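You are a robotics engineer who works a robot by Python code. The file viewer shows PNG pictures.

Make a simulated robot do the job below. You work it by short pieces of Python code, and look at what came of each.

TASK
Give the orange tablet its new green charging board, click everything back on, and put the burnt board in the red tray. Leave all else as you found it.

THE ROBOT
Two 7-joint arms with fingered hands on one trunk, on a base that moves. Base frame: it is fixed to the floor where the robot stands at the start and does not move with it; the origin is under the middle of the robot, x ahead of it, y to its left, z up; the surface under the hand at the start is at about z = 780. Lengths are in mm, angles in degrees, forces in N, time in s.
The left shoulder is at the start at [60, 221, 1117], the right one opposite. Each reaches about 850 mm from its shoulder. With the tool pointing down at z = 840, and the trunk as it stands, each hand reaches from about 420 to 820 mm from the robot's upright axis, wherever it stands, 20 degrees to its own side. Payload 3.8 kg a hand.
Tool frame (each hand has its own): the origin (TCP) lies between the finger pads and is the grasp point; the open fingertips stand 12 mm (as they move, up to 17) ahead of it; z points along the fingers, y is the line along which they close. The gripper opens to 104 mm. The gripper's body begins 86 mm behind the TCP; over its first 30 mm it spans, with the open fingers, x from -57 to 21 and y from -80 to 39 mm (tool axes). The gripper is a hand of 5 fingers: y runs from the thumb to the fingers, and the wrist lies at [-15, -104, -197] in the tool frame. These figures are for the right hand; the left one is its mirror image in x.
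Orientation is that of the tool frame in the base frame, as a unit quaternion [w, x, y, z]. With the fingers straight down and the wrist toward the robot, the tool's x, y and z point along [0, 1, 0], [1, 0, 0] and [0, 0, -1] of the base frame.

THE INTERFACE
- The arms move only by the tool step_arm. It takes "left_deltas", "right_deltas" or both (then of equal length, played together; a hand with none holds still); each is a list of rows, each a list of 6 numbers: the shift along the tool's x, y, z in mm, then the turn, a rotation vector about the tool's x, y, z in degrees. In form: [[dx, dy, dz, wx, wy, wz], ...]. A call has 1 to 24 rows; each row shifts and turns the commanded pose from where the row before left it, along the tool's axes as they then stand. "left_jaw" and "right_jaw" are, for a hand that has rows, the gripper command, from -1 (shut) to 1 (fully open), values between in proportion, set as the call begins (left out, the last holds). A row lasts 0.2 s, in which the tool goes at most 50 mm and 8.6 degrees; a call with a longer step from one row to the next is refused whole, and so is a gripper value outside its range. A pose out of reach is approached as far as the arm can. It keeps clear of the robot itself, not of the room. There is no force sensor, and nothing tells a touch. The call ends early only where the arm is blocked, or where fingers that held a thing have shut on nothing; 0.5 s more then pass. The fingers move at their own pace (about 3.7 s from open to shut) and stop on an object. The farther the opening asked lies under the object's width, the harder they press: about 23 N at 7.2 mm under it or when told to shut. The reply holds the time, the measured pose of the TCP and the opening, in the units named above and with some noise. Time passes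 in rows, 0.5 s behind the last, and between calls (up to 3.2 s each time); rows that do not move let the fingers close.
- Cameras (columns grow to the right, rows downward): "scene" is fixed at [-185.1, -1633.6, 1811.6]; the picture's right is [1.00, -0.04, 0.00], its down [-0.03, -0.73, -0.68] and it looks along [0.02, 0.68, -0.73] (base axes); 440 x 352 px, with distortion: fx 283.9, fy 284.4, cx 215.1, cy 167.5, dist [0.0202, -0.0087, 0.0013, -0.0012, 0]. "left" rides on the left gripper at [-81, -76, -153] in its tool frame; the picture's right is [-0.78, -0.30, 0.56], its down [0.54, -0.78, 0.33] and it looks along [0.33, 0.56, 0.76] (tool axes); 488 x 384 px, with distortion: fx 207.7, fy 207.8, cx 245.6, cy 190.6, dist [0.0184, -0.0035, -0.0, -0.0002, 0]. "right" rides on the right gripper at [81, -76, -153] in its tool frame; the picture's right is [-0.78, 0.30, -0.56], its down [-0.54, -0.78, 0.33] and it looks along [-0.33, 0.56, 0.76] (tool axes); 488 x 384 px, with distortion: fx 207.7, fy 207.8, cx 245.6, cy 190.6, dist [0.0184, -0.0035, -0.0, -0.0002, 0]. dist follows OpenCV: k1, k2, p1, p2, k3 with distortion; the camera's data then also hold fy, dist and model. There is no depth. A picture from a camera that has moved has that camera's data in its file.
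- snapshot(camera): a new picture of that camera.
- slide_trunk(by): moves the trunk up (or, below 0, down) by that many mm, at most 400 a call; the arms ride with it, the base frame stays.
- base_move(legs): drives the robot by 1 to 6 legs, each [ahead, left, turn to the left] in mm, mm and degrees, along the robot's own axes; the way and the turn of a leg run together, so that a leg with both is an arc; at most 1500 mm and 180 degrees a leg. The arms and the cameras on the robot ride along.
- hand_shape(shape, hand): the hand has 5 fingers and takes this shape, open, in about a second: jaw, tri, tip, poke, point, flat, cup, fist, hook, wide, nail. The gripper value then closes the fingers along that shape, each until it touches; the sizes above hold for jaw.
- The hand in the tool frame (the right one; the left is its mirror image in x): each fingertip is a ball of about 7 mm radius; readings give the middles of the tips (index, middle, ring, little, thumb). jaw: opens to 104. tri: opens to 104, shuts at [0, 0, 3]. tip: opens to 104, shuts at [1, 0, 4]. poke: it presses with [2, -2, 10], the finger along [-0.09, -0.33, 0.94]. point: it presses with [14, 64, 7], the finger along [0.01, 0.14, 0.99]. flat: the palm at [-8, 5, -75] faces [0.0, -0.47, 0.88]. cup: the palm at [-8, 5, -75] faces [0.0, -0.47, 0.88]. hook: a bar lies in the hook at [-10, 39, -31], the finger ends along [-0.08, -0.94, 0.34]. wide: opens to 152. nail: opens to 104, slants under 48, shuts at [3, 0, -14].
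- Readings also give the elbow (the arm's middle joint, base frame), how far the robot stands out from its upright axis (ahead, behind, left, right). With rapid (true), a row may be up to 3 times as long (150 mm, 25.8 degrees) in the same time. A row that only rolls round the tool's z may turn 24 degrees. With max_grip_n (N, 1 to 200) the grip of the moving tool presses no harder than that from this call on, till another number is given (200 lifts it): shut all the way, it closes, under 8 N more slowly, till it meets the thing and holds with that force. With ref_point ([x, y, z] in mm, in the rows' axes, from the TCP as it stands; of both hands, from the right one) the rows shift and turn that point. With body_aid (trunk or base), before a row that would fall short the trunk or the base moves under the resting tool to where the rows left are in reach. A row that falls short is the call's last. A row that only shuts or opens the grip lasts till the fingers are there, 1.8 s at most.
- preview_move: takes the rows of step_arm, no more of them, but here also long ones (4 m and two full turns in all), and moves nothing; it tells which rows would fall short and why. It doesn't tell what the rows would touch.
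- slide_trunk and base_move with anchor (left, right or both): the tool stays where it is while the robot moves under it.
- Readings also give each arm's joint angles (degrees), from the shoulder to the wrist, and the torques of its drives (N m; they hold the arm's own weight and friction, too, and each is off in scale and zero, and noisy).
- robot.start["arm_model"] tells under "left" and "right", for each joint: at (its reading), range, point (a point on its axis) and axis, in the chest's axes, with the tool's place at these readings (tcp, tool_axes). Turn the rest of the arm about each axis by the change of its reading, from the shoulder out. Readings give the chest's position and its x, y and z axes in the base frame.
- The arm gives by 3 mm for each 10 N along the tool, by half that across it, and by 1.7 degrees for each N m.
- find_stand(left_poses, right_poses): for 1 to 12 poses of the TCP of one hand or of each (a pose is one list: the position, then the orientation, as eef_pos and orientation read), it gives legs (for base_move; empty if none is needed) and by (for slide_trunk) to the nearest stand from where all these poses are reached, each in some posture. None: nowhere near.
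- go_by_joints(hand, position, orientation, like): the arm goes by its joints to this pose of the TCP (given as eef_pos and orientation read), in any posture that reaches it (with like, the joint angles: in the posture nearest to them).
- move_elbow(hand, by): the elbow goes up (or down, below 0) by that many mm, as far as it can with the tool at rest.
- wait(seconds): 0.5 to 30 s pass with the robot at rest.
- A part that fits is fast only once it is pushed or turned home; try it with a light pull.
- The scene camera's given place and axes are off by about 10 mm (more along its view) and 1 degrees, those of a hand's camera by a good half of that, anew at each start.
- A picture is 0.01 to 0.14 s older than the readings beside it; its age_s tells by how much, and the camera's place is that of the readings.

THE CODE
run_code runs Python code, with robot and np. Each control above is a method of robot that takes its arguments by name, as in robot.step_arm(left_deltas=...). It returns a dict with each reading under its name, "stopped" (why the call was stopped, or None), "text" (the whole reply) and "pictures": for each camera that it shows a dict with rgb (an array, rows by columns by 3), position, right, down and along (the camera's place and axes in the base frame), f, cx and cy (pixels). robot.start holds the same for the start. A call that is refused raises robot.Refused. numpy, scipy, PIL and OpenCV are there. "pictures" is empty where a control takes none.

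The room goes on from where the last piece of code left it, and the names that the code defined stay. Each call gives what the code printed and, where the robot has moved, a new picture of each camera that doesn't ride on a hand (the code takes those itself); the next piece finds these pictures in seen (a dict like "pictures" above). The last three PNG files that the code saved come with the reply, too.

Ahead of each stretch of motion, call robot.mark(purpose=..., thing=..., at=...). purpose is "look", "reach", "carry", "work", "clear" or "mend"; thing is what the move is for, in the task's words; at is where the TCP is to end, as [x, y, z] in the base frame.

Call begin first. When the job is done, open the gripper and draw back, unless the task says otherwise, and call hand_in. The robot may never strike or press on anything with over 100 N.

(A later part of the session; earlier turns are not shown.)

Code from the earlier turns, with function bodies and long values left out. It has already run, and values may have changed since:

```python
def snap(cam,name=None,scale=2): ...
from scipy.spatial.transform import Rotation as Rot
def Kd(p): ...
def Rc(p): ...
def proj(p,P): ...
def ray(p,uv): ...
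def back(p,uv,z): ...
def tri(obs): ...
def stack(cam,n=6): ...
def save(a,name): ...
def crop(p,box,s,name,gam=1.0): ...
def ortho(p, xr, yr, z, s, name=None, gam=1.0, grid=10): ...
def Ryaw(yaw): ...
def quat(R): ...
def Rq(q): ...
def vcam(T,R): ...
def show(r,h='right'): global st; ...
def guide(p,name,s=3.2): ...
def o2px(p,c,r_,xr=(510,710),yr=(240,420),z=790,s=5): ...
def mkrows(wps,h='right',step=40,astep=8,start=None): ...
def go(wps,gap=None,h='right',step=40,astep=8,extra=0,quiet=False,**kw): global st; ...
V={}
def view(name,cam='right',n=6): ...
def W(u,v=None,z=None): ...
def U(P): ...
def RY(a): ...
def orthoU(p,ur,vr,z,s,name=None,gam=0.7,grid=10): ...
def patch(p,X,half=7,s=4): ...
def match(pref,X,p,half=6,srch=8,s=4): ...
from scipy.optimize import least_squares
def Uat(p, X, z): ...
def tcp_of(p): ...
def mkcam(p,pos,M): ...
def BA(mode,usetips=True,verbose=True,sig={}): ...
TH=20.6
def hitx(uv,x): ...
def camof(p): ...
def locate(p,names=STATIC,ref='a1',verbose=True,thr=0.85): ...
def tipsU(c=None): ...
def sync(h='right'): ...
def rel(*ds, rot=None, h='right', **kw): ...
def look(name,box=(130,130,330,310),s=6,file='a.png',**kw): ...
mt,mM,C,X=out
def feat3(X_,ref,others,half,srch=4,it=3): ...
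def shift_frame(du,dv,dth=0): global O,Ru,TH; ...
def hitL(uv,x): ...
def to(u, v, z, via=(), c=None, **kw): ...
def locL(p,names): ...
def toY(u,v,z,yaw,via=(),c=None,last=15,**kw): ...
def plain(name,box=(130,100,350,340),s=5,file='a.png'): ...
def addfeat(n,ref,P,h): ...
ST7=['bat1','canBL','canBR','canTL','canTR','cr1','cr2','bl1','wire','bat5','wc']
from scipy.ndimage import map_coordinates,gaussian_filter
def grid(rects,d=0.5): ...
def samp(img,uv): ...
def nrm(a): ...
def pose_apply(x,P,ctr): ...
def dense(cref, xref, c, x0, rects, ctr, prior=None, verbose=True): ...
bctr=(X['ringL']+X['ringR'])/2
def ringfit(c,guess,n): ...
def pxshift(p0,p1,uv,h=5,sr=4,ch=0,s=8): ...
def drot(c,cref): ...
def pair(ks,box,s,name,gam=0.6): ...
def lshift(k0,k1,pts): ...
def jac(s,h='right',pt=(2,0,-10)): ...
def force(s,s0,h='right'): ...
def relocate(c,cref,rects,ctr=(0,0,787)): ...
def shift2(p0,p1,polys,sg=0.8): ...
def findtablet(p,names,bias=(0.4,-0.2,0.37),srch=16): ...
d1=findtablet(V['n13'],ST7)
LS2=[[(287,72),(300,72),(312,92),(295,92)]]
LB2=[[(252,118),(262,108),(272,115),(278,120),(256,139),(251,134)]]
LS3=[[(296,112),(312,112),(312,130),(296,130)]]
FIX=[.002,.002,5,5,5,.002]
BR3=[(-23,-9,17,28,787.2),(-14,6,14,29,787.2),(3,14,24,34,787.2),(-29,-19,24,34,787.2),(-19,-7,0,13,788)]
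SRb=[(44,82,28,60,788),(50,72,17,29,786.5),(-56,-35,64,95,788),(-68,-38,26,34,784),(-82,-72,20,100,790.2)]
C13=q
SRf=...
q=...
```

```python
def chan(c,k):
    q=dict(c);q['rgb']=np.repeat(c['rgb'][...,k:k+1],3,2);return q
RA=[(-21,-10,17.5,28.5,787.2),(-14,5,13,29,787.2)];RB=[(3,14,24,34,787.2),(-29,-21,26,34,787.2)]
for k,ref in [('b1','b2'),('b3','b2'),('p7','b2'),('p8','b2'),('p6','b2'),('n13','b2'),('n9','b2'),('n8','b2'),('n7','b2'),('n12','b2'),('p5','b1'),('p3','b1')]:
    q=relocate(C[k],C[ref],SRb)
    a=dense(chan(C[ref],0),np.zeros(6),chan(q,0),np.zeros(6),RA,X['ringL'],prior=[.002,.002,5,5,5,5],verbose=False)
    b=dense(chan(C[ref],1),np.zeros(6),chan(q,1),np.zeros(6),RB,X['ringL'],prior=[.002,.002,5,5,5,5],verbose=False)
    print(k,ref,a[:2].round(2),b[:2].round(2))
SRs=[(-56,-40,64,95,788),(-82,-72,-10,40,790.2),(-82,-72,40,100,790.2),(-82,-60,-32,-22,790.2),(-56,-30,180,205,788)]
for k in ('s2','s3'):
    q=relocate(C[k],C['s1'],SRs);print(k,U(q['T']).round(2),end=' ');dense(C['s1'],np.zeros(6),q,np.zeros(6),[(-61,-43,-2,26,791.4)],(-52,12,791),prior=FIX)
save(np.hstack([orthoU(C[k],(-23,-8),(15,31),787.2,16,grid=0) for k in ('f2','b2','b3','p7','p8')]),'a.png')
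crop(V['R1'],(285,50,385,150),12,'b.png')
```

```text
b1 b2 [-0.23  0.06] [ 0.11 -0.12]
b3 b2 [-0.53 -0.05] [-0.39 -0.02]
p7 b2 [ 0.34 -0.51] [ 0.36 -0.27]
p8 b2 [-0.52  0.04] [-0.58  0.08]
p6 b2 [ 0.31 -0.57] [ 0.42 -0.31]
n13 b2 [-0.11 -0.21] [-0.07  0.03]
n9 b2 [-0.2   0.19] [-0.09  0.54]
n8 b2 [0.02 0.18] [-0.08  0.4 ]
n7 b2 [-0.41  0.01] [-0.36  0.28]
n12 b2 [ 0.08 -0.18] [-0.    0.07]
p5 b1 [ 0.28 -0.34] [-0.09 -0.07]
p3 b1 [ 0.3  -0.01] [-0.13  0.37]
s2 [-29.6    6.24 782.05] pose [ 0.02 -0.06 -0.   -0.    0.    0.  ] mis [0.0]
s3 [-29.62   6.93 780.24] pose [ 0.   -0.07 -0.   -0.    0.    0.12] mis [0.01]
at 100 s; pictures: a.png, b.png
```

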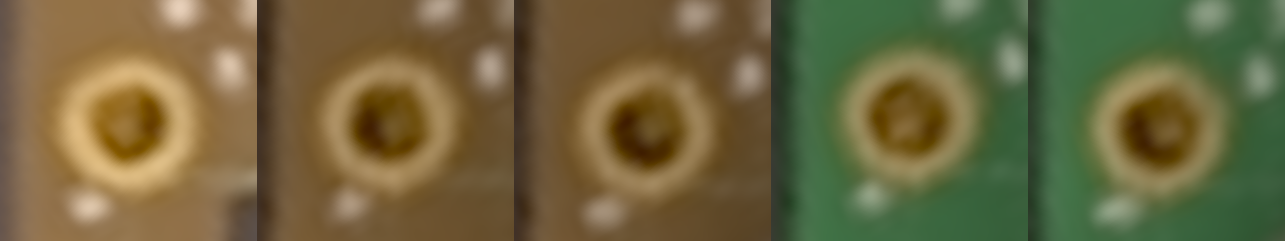

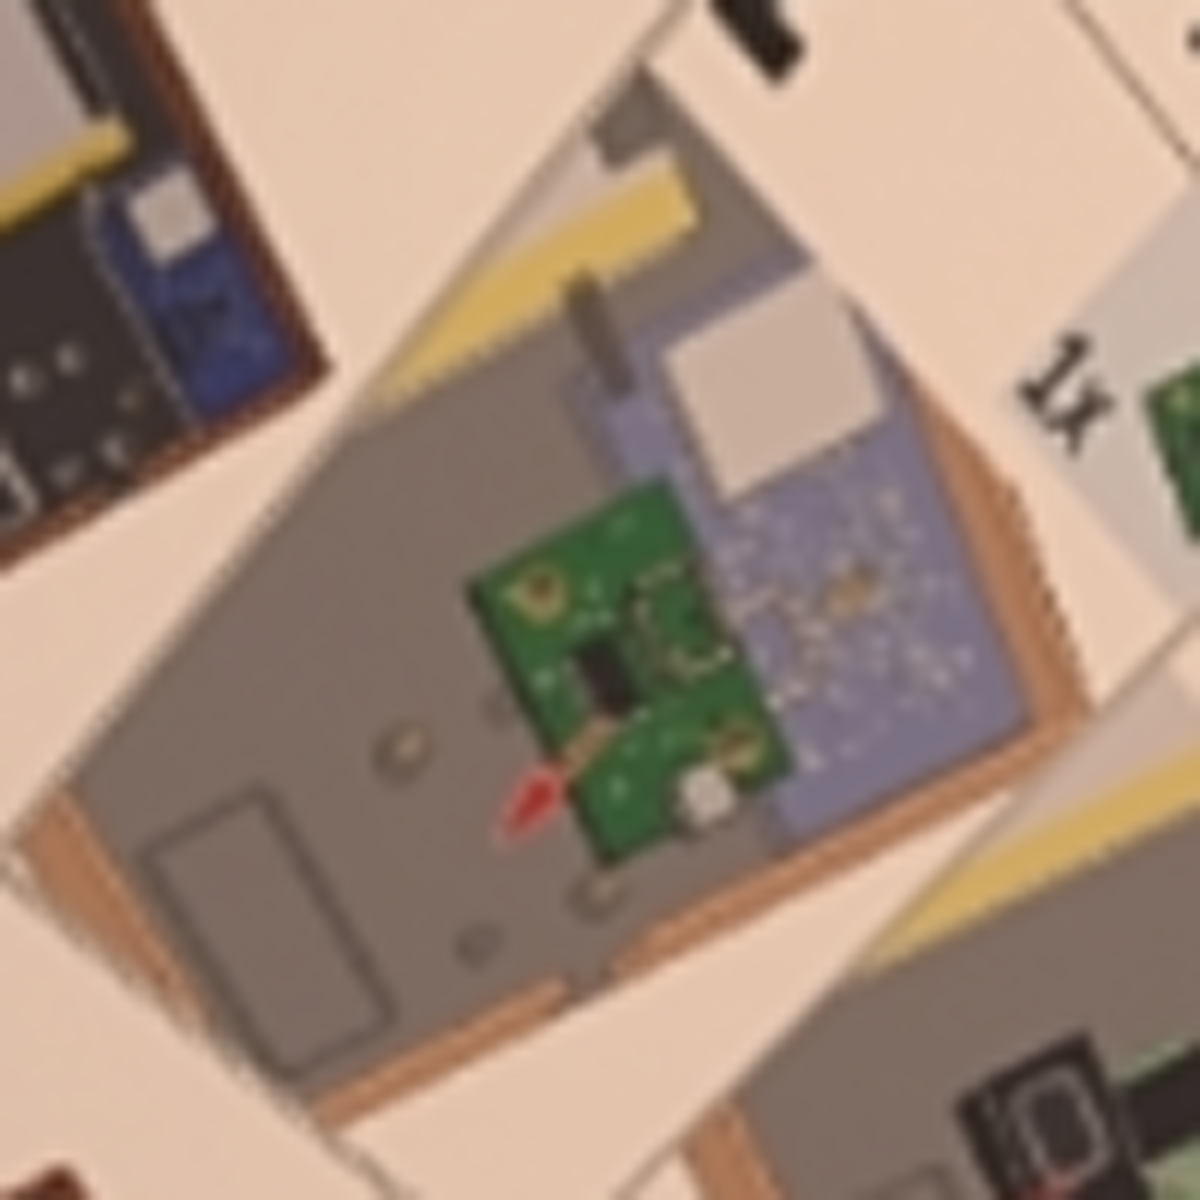

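```python
SRg=[(-60,-44,-2,26,791.4),(-56,-35,64,95,788),(-82,-72,-10,40,790.2),(-82,-72,40,100,790.2),(-82,-60,-33,-22,790.2),(-22,8,-34,-26,790.2),(13,22,-7,0,792)]
RO=[(-23,-9,17,28,787.2),(-2,10,-21,-8,787.2),(-29,-19,24,34,787.2),(-29,-19,-24,-15,787.2)]
for k in ('a3','a4','a6','a7','f2','f3','f4','f5','f7','f8'):
    q=relocate(C[k],C['f1'],SRg);print(k,U(q['T']).round(2),end=' ');dense(C['f1'],np.zeros(6),q,np.zeros(6),RO,bctr,prior=FIX)
LBo=[[(235,151),(240,143),(250,143),(252,148),(238,159)]];LSo=[[(268,88),(280,88),(292,115),(280,110)],[(266,146),(285,146),(285,168),(262,168)]]
for k in ('l2','l5','l6'):
    s0=shift2(V['l3'],V[k],LSo);print(k,s0.round(2),(shift2(V['l3'],V[k],LBo)-s0).round(2))
```

```text
Traceback (most recent call last):
  File "code59", line 5, in <module>
    q=relocate(C[k],C['f1'],SRg);print(k,U(q['T']).round(2),end=' ');dense(C['f1'],np.zeros(6),q,np.zeros(6),RO,bctr,prior=FIX)
  File "code48", line 6, in relocate
    q=mkcam(c,f(c['position']),Rc(c)@D.T);q['T']=f(c['T']);q['R']=D@c['R'];return q
                                                   ~^^^^^
KeyError: 'T'
at 100 s; pictures: none, as the robot has not moved
```

```python
for k,c in C.items():
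    if 'T' not in c: c['R']=Rc(c).T@mM;c['T']=c['position']-c['R']@mt
for k in ('a3','a4','a6','a7','f2','f3','f4','f5','f7','f8'):
    q=relocate(C[k],C['f1'],SRg);print(k,U(q['T']).round(2),end=' ');dense(C['f1'],np.zeros(6),q,np.zeros(6),RO,bctr,prior=FIX)
LBo=[[(235,151),(240,143),(250,143),(252,148),(238,159)]];LSo=[[(268,88),(280,88),(292,115),(280,110)],[(266,146),(285,146),(285,168),(262,168)]]
for k in ('l2','l5','l6'):
    s0=shift2(V['l3'],V[k],LSo);print(k,s0.round(2),(shift2(V['l3'],V[k],LBo)-s0).round(2))
```

```text
a3 [ 33.48   6.91 786.65] pose [-1.83 -1.1  -0.   -0.    0.   -1.36] mis [0.1, 0.09, 0.02, 0.16]
a4 [ 32.22   9.52 775.67] pose [-1.71 -1.08 -0.01 -0.   -0.   -1.23] mis [0.08, 0.1, 0.02, 0.15]
a6 [ 34.49   7.97 789.38] pose [ 1.61  1.39  0.    0.   -0.    0.94] mis [0.1, 0.13, 0.01, 0.12]
a7 [ 33.62   9.17 791.36] pose [-0.03 -0.21 -0.   -0.    0.   -0.25] mis [0.03, 0.06, 0.0, 0.01]
f2 [ 32.83   7.56 781.82] pose [-0.01  0.1  -0.   -0.   -0.    0.1 ] mis [0.01, 0.01, 0.0, 0.0]
f3 [ 32.11   9.54 780.97] pose [ 0.15  0.11  0.    0.   -0.    0.09] mis [0.02, 0.01, 0.0, 0.0]
f4 [ 32.02  10.57 782.57] pose [ 0.22  0.22  0.    0.   -0.    0.19] mis [0.03, 0.01, 0.01, 0.01]
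f5 [ 32.08  10.49 782.15] pose [ 0.13  0.14  0.    0.   -0.    0.13] mis [0.02, 0.01, 0.0, 0.0]
f7 [ 32.22  10.32 782.3 ] pose [0.16 0.14 0.   0.   0.   0.12] mis [0.01, 0.01, 0.0, 0.01]
f8 [ 32.12  10.07 790.73] pose [ 0.12  0.16  0.    0.   -0.    0.13] mis [0.01, 0.01, 0.0, 0.0]
l2 [1.92 1.74] [-0.02 -0.47]
l5 [ 0.47 -0.02] [-0.79  0.28]
l6 [0.3  0.07] [-0.06  0.16]
at 100 s; pictures: none, as the robot has not moved
```

```python
d2=findtablet(V['p10'],ST7,srch=6);print(d2-d1)
shift_frame(-1.7,-0.3,-0.25)
robot.mark(purpose="work",thing="new green charging board: seat and press home",at=W(-7,11,778).round().tolist())
rel((-0.3,0,7.5,7.5),(0,0,-7,7),rot=(0,0,0),quiet=True)
c=look('q1',names=ST7,file=None)
to(-6.3,11.05,776.6,last=1.8)
c=look('q2',names=ST7,box=(170,120,330,310),s=5);view('l25','left');print(force(st,V['p7']['st']))
def boardpos(k,ref='b2'):
    q=relocate(C[k],C[ref],SRb)
    a=dense(chan(C[ref],0),np.zeros(6),chan(q,0),np.zeros(6),RA,X['ringL'],prior=[.002,.002,5,5,5,5],verbose=False)
    b=dense(chan(C[ref],1),np.zeros(6),chan(q,1),np.zeros(6),RB,X['ringL'],prior=[.002,.002,5,5,5,5],verbose=False)
    print('board',k,ref,a[:2].round(2),b[:2].round(2))
boardpos('q2')
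```

```text
10 [-2.39  0.69 -0.66] [ 0.  -0.  -0.1 -0.1 -0.   0.3  0.2  0.3  0.3 -0.2  0.1 -0.3 -0.3 -0.
  0.1  0.  -0.1  0.2 -0.2 -0.1]
[-1.74913859  1.0156888  -0.22174919]
locate 11 dU [ 0.38 -0.94  0.37] drot [-0.03  0.09  0.31] rms 0.1 TCP U [ -5.85  10.81 782.87]
tips (array([ 15.3,  12.3, 796.1]), array([-30.2,  13.2, 797.4]))
t 102.3 stop None pos [595.9, 316.5, 778.5] yaw 21.76 z [ 0.0033 -0.0022 -1.    ] gap 29.0 base [35.5, 236.8, 16.9]
   q [58.8, 36.4, -64.6, 102.9, 28.0, -73.1, 55.9] tau [10.49, 0.84, 5.66, 1.81, -0.63, 0.58, -0.05]
   cmd [594.5 317.1 777.6] err [ 1.4 -0.6  0.9] tips [1.3, 21.2, -13.3] [2.5, -24.3, -14.5]
locate 10 dU [ 0.88 -0.64 -0.17] drot [-0.05  0.12  0.32] rms 0.13 TCP U [ -6.12  11.62 778.33]
tips (array([ 15.1,  13.1, 791.6]), array([-30.4,  14. , 792.8]))
[ 0.1  0.6 -2.2]
board q2 b2 [-0.52  0.46] [-0.58  0.47]
at 102 s; pictures: scene, a.png
```

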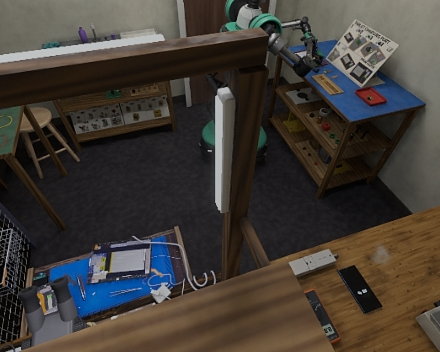

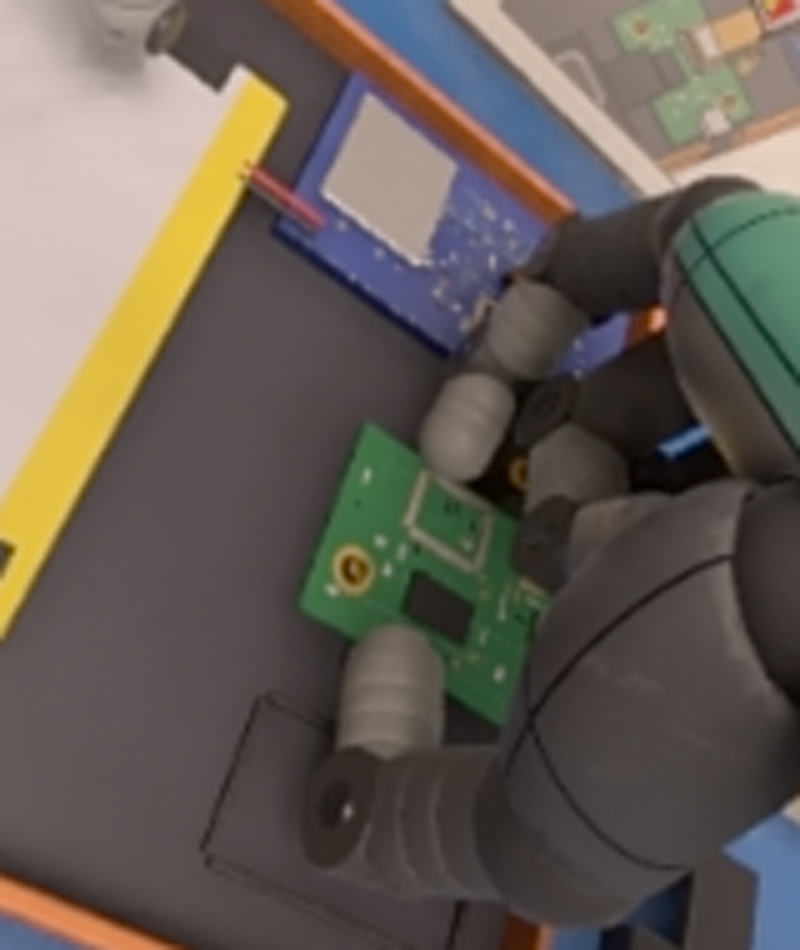

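```python
rel((0.8,-0.6,0))
c=look('q3',names=ST7,file=None);boardpos('q3')
rel((0,0,0.3),gap=42,quiet=True,extra=2)
rel((0,0,12,6),quiet=True)
c=look('q4',names=ST7,box=(170,120,330,310),s=5);boardpos('q4')
```

```text
t 102.5 stop None pos [595.9, 316.5, 778.5] yaw 21.76 z [ 0.0033 -0.0022 -1.    ] gap 29.0 base [35.5, 236.7, 16.9]
   q [58.8, 36.4, -64.6, 102.9, 28.0, -73.1, 55.9] tau [10.45, 1.96, 5.19, 2.51, -0.56, 0.43, -0.04]
   cmd [595.5 316.9 777.6] err [ 0.4 -0.4  0.9] tips [1.3, 21.2, -13.3] [2.5, -24.3, -14.5]
locate 10 dU [ 0.87 -0.64 -0.18] drot [-0.05  0.11  0.32] rms 0.13 TCP U [ -6.13  11.62 778.32]
tips (array([ 15.1,  13.1, 791.6]), array([-30.4,  14. , 792.8]))
board q3 b2 [-0.5   0.46] [-0.58  0.49]
locate 11 dU [ 0.39 -0.7  -0.43] drot [0.02 0.08 0.35] rms 0.12 TCP U [ -5.31  10.51 788.97]
tips (array([ 22.4,  11.8, 801.2]), array([-34.6,  13.4, 803.8]))
board q4 b2 [ 0.21 -0.03] [0.38 0.07]
at 105 s; pictures: scene, a.png
```

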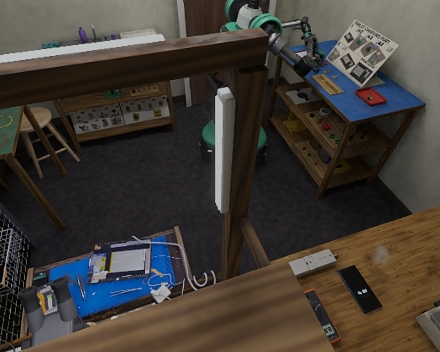

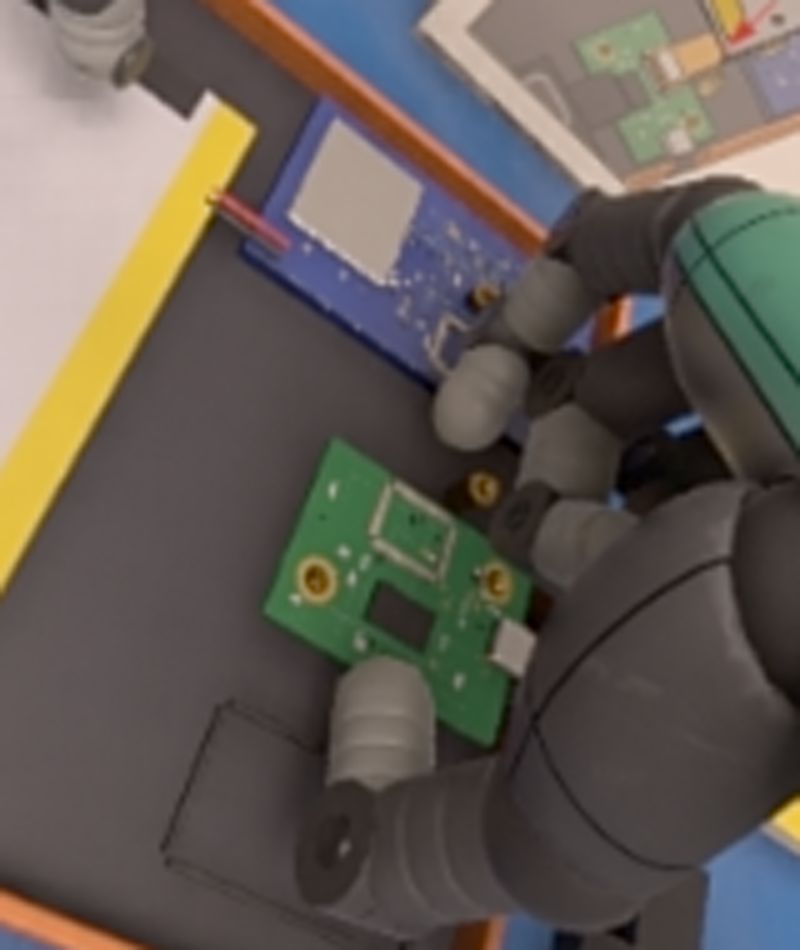

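```python
to(-21,3.8,772.5,via=[(-20,10,792,8),(-23.5,3.8,789,4),(-23.5,3.8,783.5,3)],last=2.3,gap=18,extra=1,max_grip_n=200)
c=look('q5',names=ST7,box=(170,120,330,310),s=5);print(force(st,V['p7']['st']));boardpos('q5')
rel((-2.5,0,10,5.2),(0,0,18,9),quiet=True)
c=look('q6',names=ST7,box=(130,100,330,330),s=5,file='b.png');boardpos('q6');boardpos('q6','q4')
```

```text
t 108.1 stop None pos [584.8, 304.6, 779.7] yaw 21.92 z [ 0.0145  0.0071 -0.9999] gap 18.7 base [35.5, 236.7, 16.9]
   q [56.6, 39.4, -63.6, 107.2, 27.0, -73.0, 56.9] tau [6.67, 3.89, 2.28, 0.65, 0.06, -0.29, -0.03]
   cmd [583.4 304.8 773.4] err [ 1.4 -0.2  6.3] tips [2.8, 14.5, -15.9] [3.6, -16.7, -14.4]
locate 10 dU [ 0.18 -1.46  0.44] drot [-0.01  0.05  0.26] rms 0.12 TCP U [-21.54   3.86 780.14]
tips (array([ -7.3,   6.8, 796.3]), array([-38.5,   7.3, 794.3]))
[-1.5 -0.2 -9.5]
board q5 b2 [0.43 0.3 ] [0.46 0.54]
locate 10 dU [ 1.06 -1.01  0.69] drot [-0.09  0.1   0.29] rms 0.14 TCP U [-24.41   3.54 801.19]
tips (array([ -6. ,   5.2, 814. ]), array([-41.1,   7.1, 815.6]))
board q6 b2 [0.4  0.13] [0.36 0.19]
board q6 q4 [0.13 0.29] [-0.06  0.19]
at 109 s; pictures: scene, a.png, b.png
```

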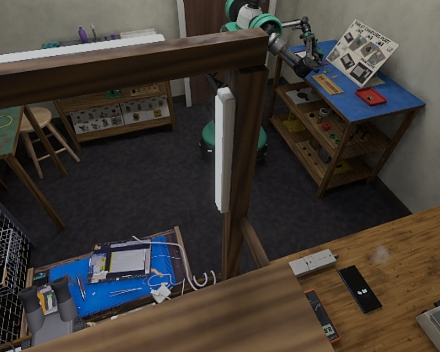

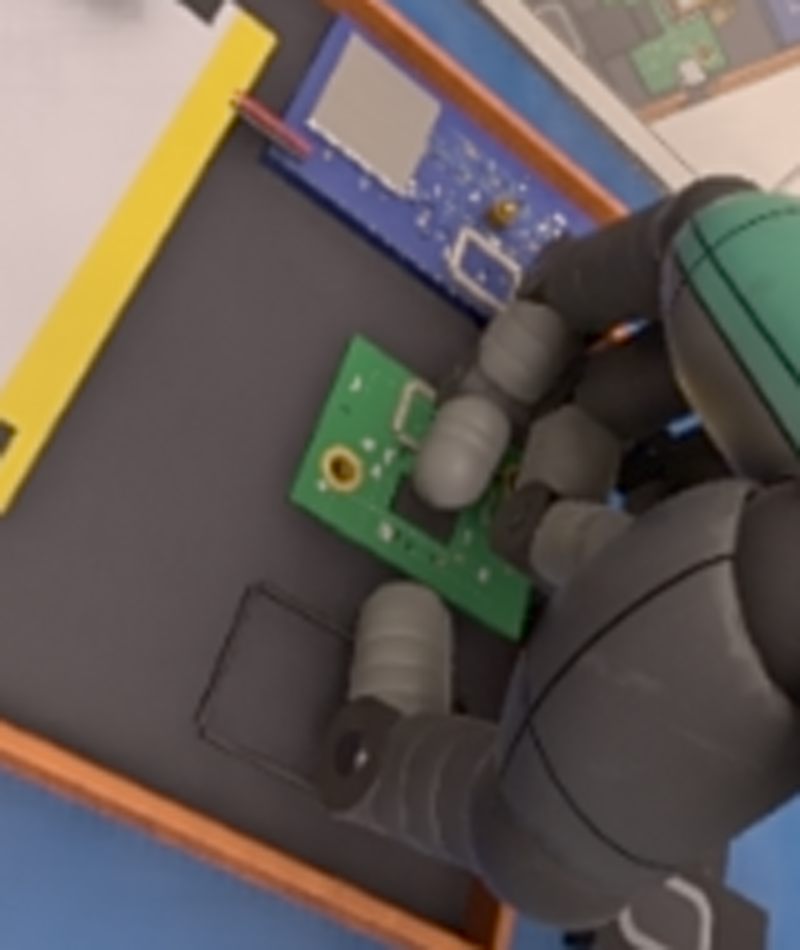

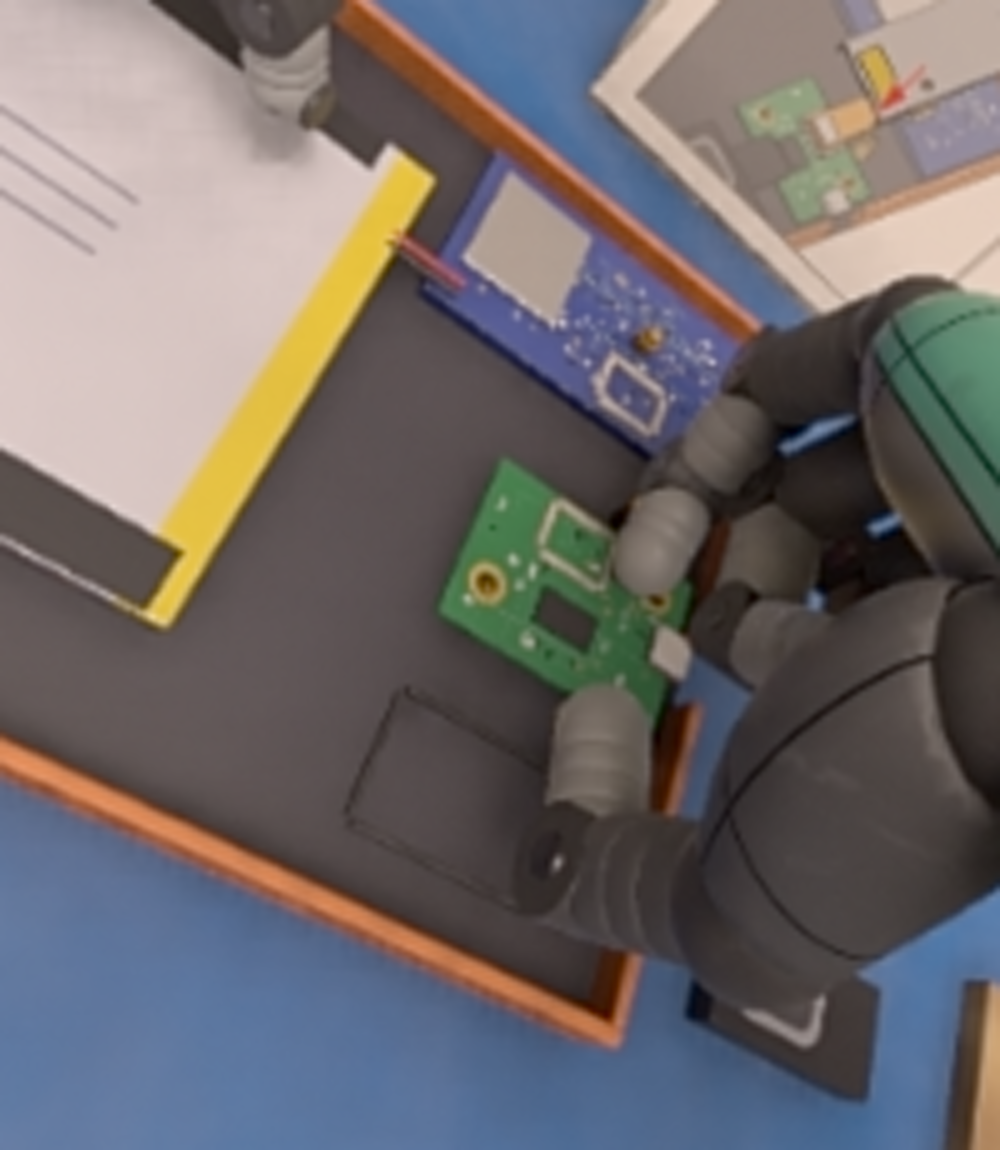

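```python
sp=U(np.array(V['s5']['st']['right_eef_pos']));ysp=110.7-TH;print(sp,ysp)
robot.mark(purpose="reach",thing="speaker",at=W(sp).round().tolist())
toY(sp[0],sp[1],794,ysp,via=[(sp[0],sp[1]+5,803,ysp-8,40)],gap=25)
ST8=['bat1','bat2','tx1','tx2','cr1','cr2','wc','bat5']
for n,P,h in [('wc2',(-77,-28,790.2),5),('bat6',(-51,69,788),5),('fw',(-77,211,790.2),5)]: addfeat(n,'s1',P,h)
ST8=['bat1','bat2','tx1','tx2','wc2','bat6','fw']
c=look('u1',names=ST8,box=(150,60,350,310),s=5)
SP=[(-61,-43,-2,26,791.4),(-66,-56,-20,-10,791),(-66,-56,23,32,791.4),(-45,-36,23,32,791.4)];sctr=(-52,6,791.4)
xs=dense(C['s1'],np.zeros(6),c,[sp[0]+30,sp[1]-6.5,-2.6,0,0,-1.2],SP[:1],sctr,prior=FIX)
orthoU(c,(-85,-5),(-115,-25),788.8,9,'b.png')
```

```text
[-33.92229976 -71.52368242 779.6       ] 88.97765703672039
t 112.2 stop None pos [601.8, 229.8, 792.4] yaw 110.39 z [ 3.9e-03  7.0e-04 -1.0e+00] gap 24.8 base [35.5, 236.8, 16.9]
   q [66.2, 44.6, -60.0, 79.6, 100.3, -75.1, -69.5] tau [12.84, 3.43, 6.43, 2.35, 0.38, 0.23, 0.15]
   cmd [600.  230.7 794.2] err [ 1.8 -0.9 -1.8] tips [1.6, 20.3, -13.8] [3.2, -20.2, -15.2]
locate 5 dU [ 0.27 -1.27  1.31] drot [ 0.1  -0.25  0.29] rms 0.15 TCP U [-33.34 -71.74 793.71]
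tips (array([-34.7, -51.4, 807.5]), array([-37. , -91.9, 808.9]))
pose [ -5.44 -79.82  -2.6    0.    -0.    -0.92] mis [0.0]
at 112 s; pictures: scene, a.png, b.png
```

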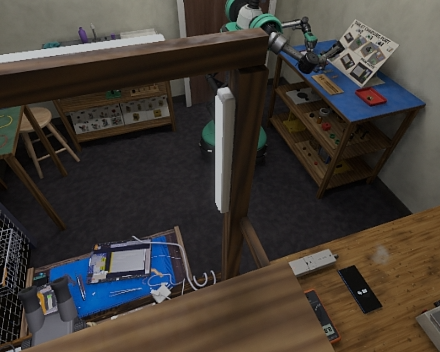

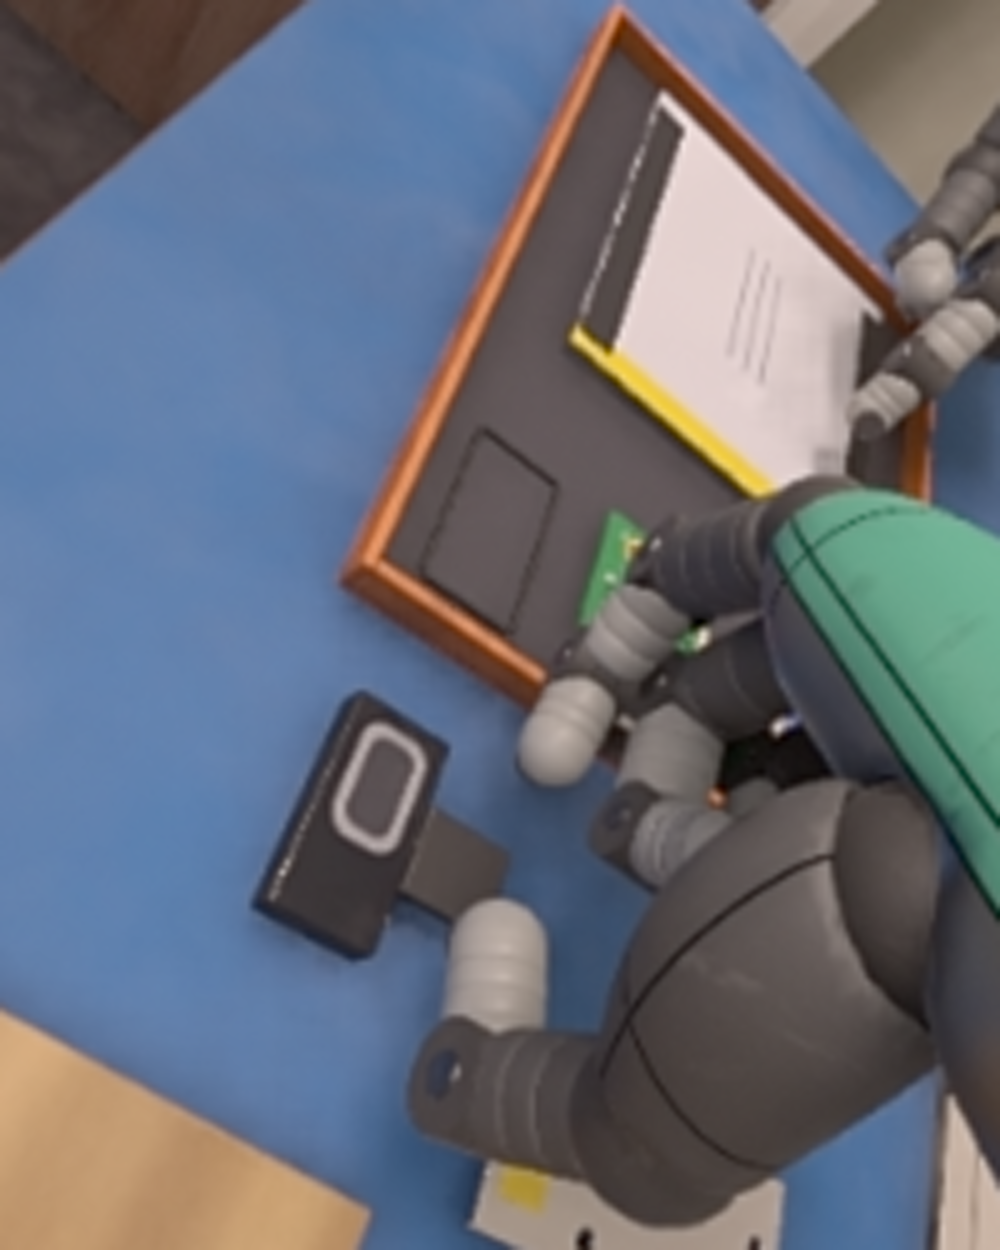

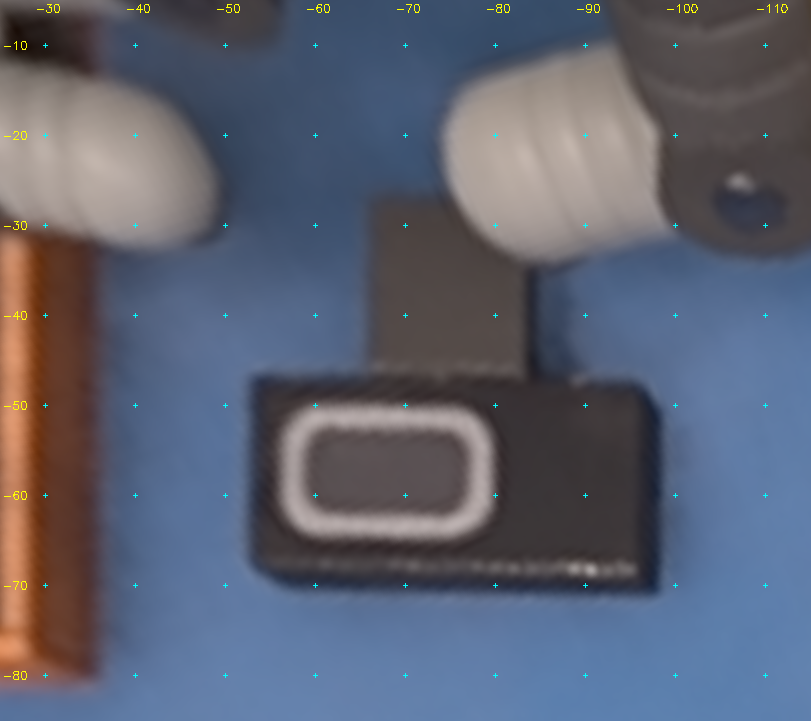

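```python
to(-35.0,-73.3,778.4,via=[(-35,-73.3,786,8)],last=4)
c=look('u2',names=ST8,file=None)
rel((0,0,0),gap=0,max_grip_n=12)
robot.mark(purpose="carry",thing="speaker",at=W(-30,7,781).round().tolist())
rel((0,0,8,4),(0,2,16,8))
c=look('u3',names=ST8,box=(150,120,330,310),s=6)
print([pxshift(V['s3'],V['u3'],uv,h,5,None) for uv,h in [((237,212),9),((215,236),3),((240,202),4),((234,222),4)]])
```

```text
t 113.5 stop None pos [599.7, 227.1, 778.1] yaw 110.28 z [ 0.0043 -0.0013 -1.    ] gap 24.8 base [35.5, 236.8, 16.9]
   q [64.8, 44.3, -60.2, 78.9, 99.8, -74.0, -70.6] tau [13.59, 5.54, 6.48, 2.73, 0.27, 0.44, 0.06]
   cmd [599.1 228.6 778.9] err [ 0.6 -1.5 -0.8] tips [1.6, 20.3, -13.8] [3.2, -20.2, -15.2]
locate 5 dU [ 0.91 -1.32  0.88] drot [ 0.04 -0.18  0.3 ] rms 0.2 TCP U [-35.65 -73.52 778.98]
tips (array([-36.9, -53.2, 792.7]), array([-39.4, -93.6, 794.2]))
t 115.0 stop None pos [600.1, 227.0, 778.3] yaw 110.28 z [ 0.0043 -0.0013 -1.    ] gap 12.6 base [35.5, 236.8, 16.9]
   q [64.8, 44.3, -60.2, 78.8, 99.8, -74.0, -70.6] tau [13.11, 4.02, 5.74, 2.02, 0.27, 0.21, 0.06]
   cmd [599.1 228.6 778.9] err [ 1.  -1.6 -0.6] tips [3.3, 12.6, -13.2] [3.0, -14.8, -14.9]
t 116.4 stop None pos [600.0, 228.6, 802.2] yaw 110.15 z [ 6.3e-03 -9.0e-04 -1.0e+00] gap 12.1 base [35.5, 236.8, 16.9]
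   q [66.4, 44.9, -59.2, 80.7, 100.0, -75.9, -68.2] tau [13.27, 4.38, 5.95, 2.05, 0.36, 0.53, 0.01]
   cmd [598.3 230.4 802.9] err [ 1.7 -1.8 -0.7] tips [3.3, 12.6, -13.2] [3.0, -14.8, -14.9]
locate 5 dU [ 0.75 -0.92  0.99] drot [ 0.04 -0.09  0.34] rms 0.11 TCP U [-34.97 -71.84 803.19]
tips (array([-38.1, -59.1, 816.3]), array([-38.4, -86.5, 818.1]))
[(array([-0.75,  1.  ]), 0.99), (array([-1.125,  0.25 ]), 0.92), (array([-0.625,  1.   ]), 1.0), (array([-0.875,  1.25 ]), 1.0)]
at 116 s; pictures: scene, a.png
```

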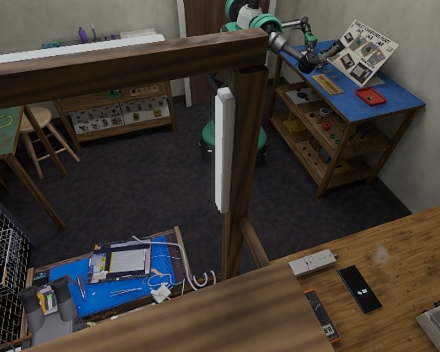

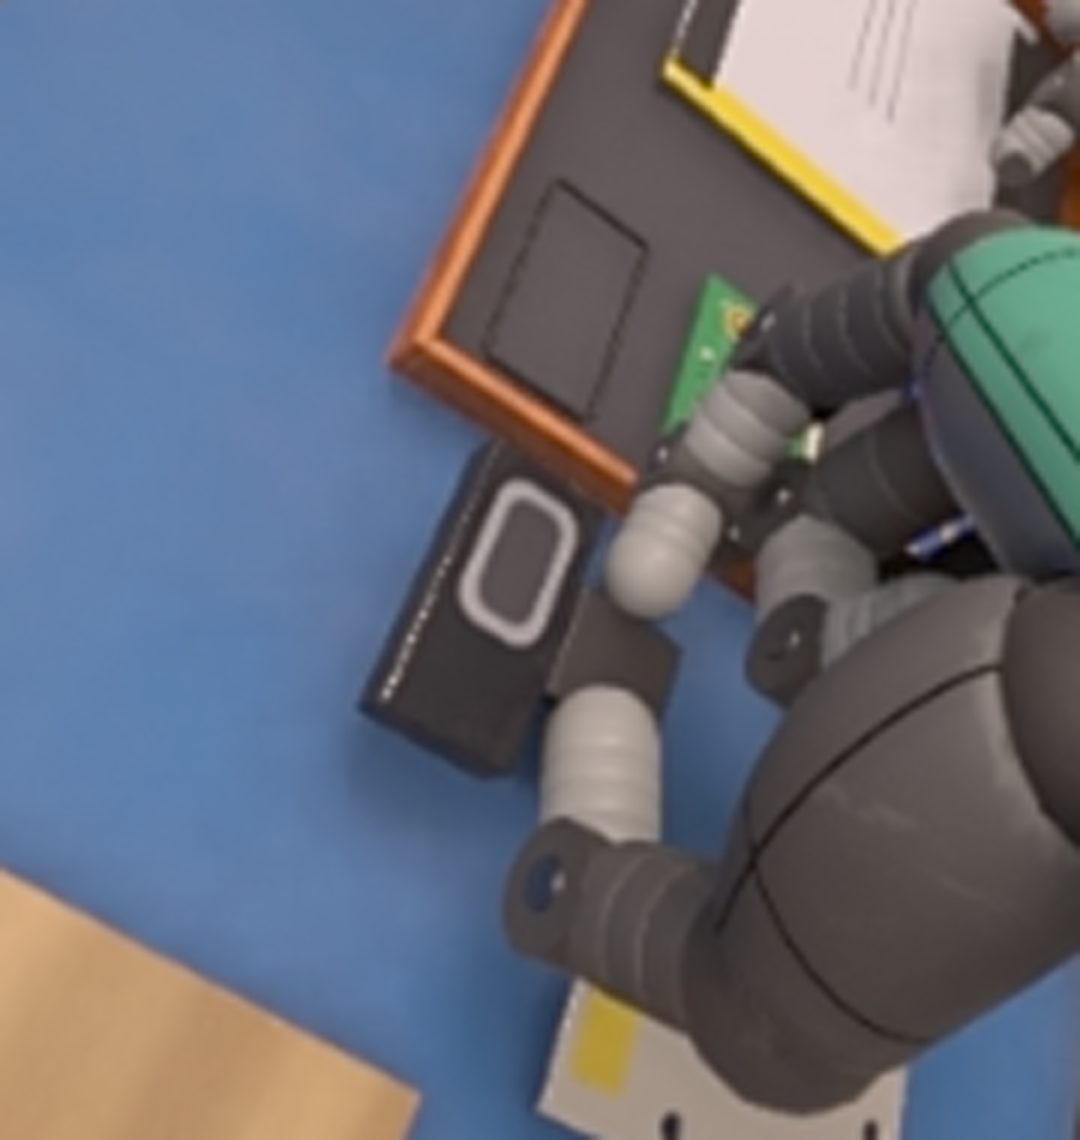

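```python
toY(-29.5,7.5,789,90.3,via=[(-31,0,803,90.3,38),(-29.5,7.5,796,90.3,12)],last=7)
c=look('u4',names=ST8,box=(150,120,330,310),s=6);view('l26','left')
c=C['u4']=relocate(c,C['s1'],SRs);print(U(c['T']).round(2),drot(c,C['s3']))
def denseN(sets,x0,ctr,prior=None,verbose=True):
    x=np.array(x0,float);ctr=np.array(ctr,float);x0=x.copy()
    for sg in (1.6,0.8):
        D=[]
        for cref,c,rects,bl in sets:
            I0=gaussian_filter(cref['rgb']**0.7,(np.hypot(sg,bl),)*2+(0,));I1=gaussian_filter(c['rgb']**0.7,(sg,sg,0))
            for g in grid(rects): D.append((I1,c,g,nrm(samp(I0,proj(cref,W(g))))))
        def res(x): return np.concatenate([(nrm(samp(I1,proj(c,W(pose_apply(x,g,ctr)))))-t).ravel()/np.sqrt(t.size) for I1,c,g,t in D]+[(x-x0)*(np.array(prior) if prior is not None else 0.002)])
        s=least_squares(lambda y:res(y-100+x),np.full(6,100.),diff_step=2e-4);x=s.x-100+x
    if verbose: print('pose',x.round(2),'mis',[round(float(np.mean((nrm(samp(I1,proj(c,W(pose_apply(x,g,ctr)))))-t)**2)/2),2) for I1,c,g,t in D])
    return x
CL=locL(V['l26'],['bat1','bat2','tx1','tx2','bat6','wc','fw'])
dz=U(c['T'])[2]-781.3
SP2=[(-61,-43,-2,26,791.4),(-64,-59,-14,10,791.2)]
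dense(C['s1'],np.zeros(6),c,[0,0,dz,0,0,0],SP2,sctr,prior=FIX)
dense(C['s1'],np.zeros(6),c,[0,0,dz,0,0,0],SP2,sctr)
denseN([(C['s1'],c,SP2,0),(C['a1'],CL,SP2[:1],1.0)],[0,0,dz,0,0,0],sctr)
crop(V['l26'],(235,55,325,145),10,'b.png',0.6)
```

```text
t 117.6 stop None pos [575.9, 305.2, 786.7] yaw 111.90 z [ 0.0011 -0.0059 -1.    ] gap 12.1 base [35.5, 236.7, 16.9]
   q [68.1, 35.7, -63.7, 79.4, 95.7, -72.2, -62.4] tau [13.65, 1.49, 6.55, 2.39, 0.39, 0.59, 0.06]
   cmd [574.1 306.2 788.7] err [ 1.8 -1.  -2. ] tips [3.3, 12.6, -13.2] [3.0, -14.8, -14.9]
locate 5 dU [-0.1   0.43  0.1 ] drot [-0.07  0.03  0.24] rms 0.02 TCP U [-29.87   9.6  786.8 ]
tips (array([-33.2,  22.3, 799.9]), array([-32.7,  -5.1, 801.8]))
[-29.87   9.58 786.79] [ 0.08621729 -0.51528725 -0.12610333]
left ['bat1', 'bat2', 'tx1', 'tx2', 'bat6', 'wc', 'fw'] [-4.74  6.97  0.61 -0.27  1.43  0.19] [-0.6 -0.1 -0.8 -0.5  0.2 -0.   0.1 -0.1  0.2  0.1 -0.1  0.1  0.2  0.4]
pose [-0.15  1.77  5.49  0.    0.   -1.47] mis [0.01, 0.11]
pose [-0.46  1.41  6.12  0.36  2.01 -1.54] mis [0.01, 0.11]
pose [ 0.06  2.26  4.71  1.11  1.19 -1.11] mis [0.01, 0.12, 0.14]
at 118 s; pictures: scene, a.png, b.png
```

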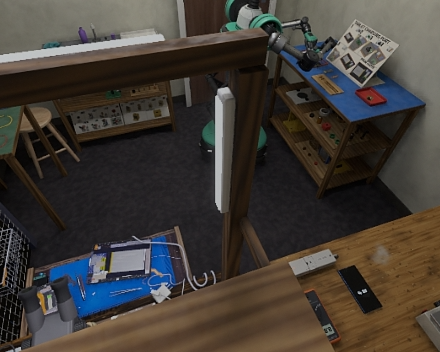

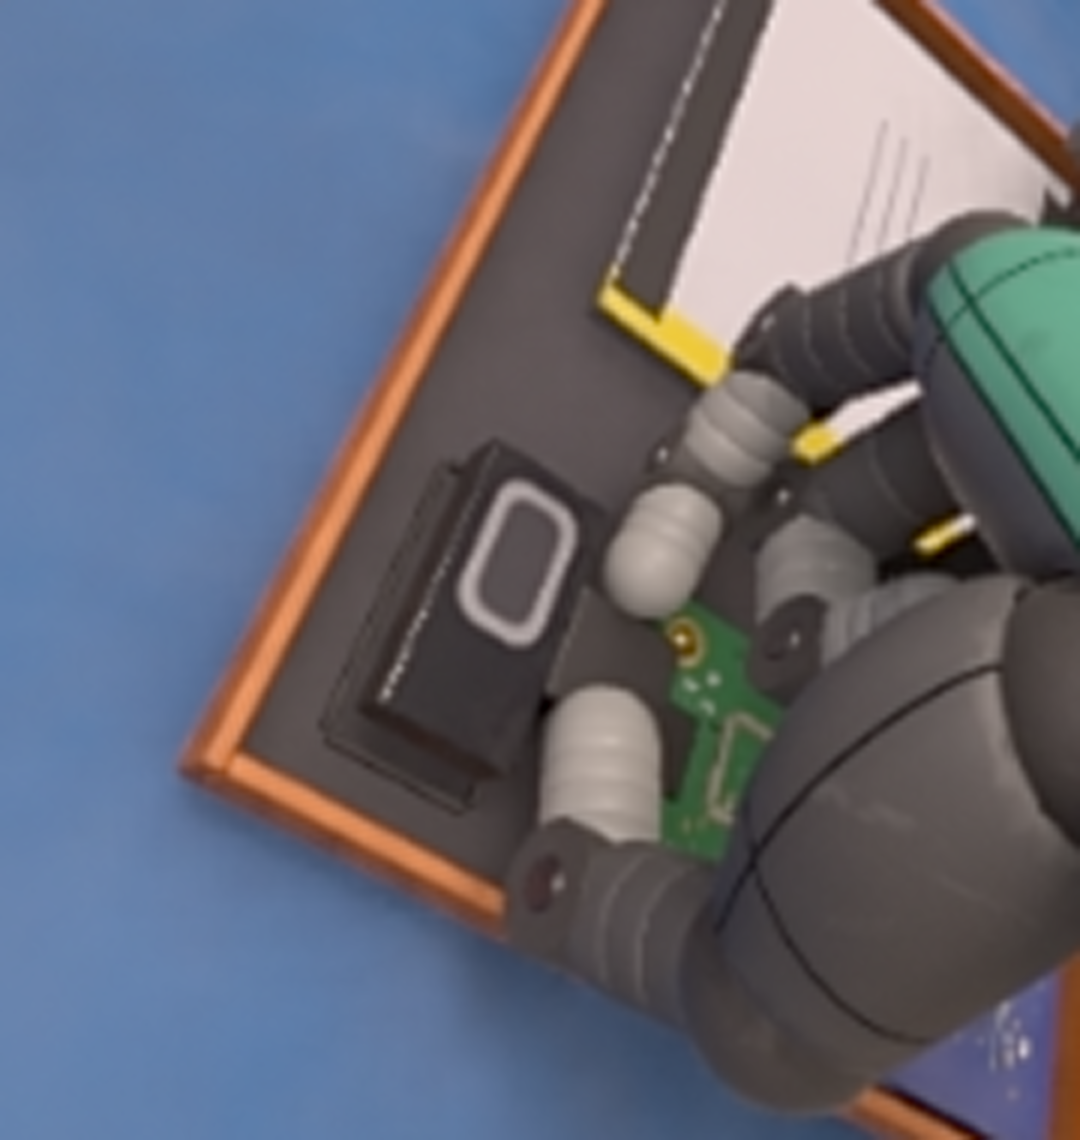

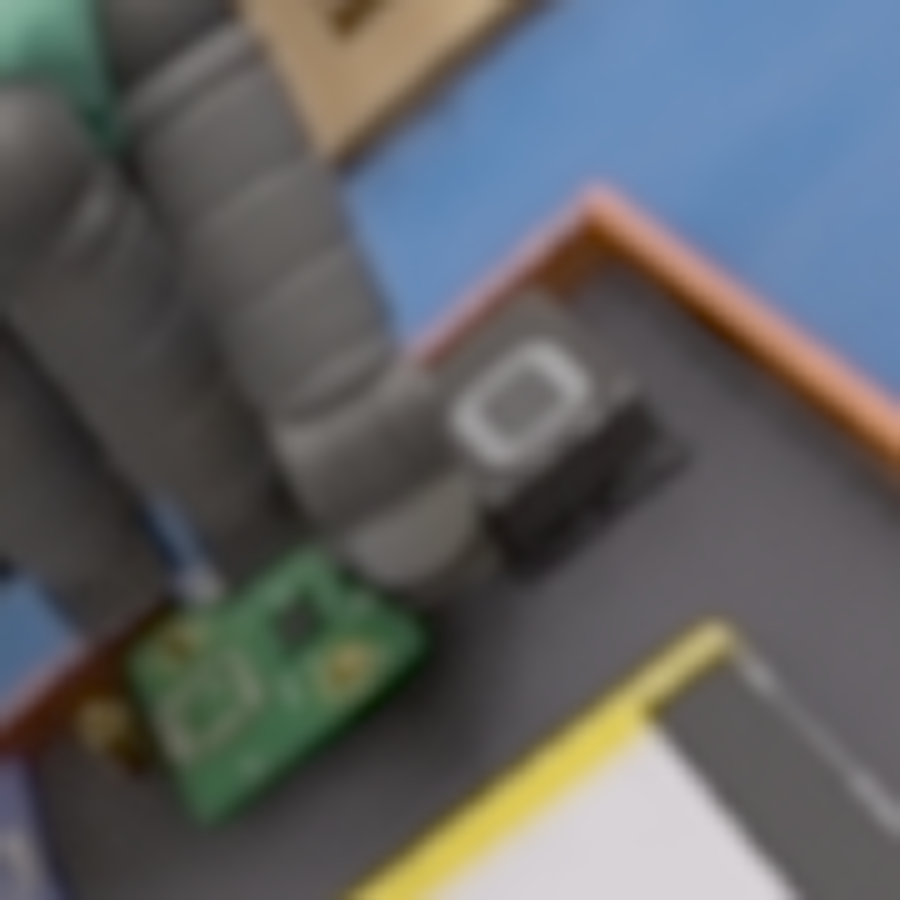

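```python
def fix(x,ctr,dz,c,step=3,**kw):
    x=np.array(x,float);pc=np.array(ctr,float)+x[:3];T=U(c['T'])
    T1=np.array(ctr,float)+[0,0,dz]+Rot.from_rotvec(-x[3:],degrees=True).apply(T-pc)
    return rel(tuple(T1-T)+(step,),rot=-x[3:],**kw)
fix([0,2.0,5.1,0.5,0.8,-1.3],sctr,2.8,c)
def spk(k,kl,dz):
    c=look(k,names=ST8,box=(150,120,330,310),s=6);view(kl,'left')
    c=C[k]=relocate(c,C['s1'],SRs);print(U(c['T']).round(2))
    CL=locL(V[kl],['bat1','bat2','tx1','tx2','bat6','wc','fw'])
    a=dense(C['s1'],np.zeros(6),c,[0,0,dz,0,0,0],SP2,sctr)
    b=denseN([(C['s1'],c,SP2,0),(C['a1'],CL,SP2[:1],1.0)],[0,0,dz,0,0,0],sctr)
    crop(V[kl],(235,55,325,145),10,'b.png',0.6);return c,a,b
c,a,b=spk('u5','l27',3)
```

```text
t 118.2 stop None pos [577.1, 303.3, 785.0] yaw 112.84 z [ 0.0196 -0.0062 -0.9998] gap 12.0 base [35.5, 236.8, 16.9]
   q [67.9, 35.9, -63.8, 79.7, 95.3, -72.1, -63.6] tau [14.33, 2.62, 6.63, 2.2, 0.34, 0.42, 0.02]
   cmd [574.7 304.7 786.7] err [ 2.4 -1.4 -1.7] tips [3.3, 12.6, -13.2] [3.0, -14.8, -14.9]
locate 6 dU [-0.45  1.04 -0.32] drot [-0.08 -0.05  0.35] rms 0.11 TCP U [-29.8    8.   784.68]
tips (array([-33.6,  20.7, 797.6]), array([-32.7,  -6.7, 799.7]))
[-29.72   8.01 784.52]
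left ['bat1', 'bat2', 'tx1', 'tx2', 'bat6', 'wc', 'fw'] [-4.9   6.9   0.57 -0.28  1.48  0.19] [-0.6 -0.  -0.8 -0.5  0.2 -0.   0.1 -0.1  0.2  0.1 -0.1  0.1  0.2  0.4]
pose [-0.51 -0.53  3.57 -0.23  1.28 -0.35] mis [0.01, 0.08]
pose [-0.    0.32  2.13  0.28  1.57 -0.16] mis [0.01, 0.08, 0.14]
at 118 s; pictures: scene, a.png, b.png
```

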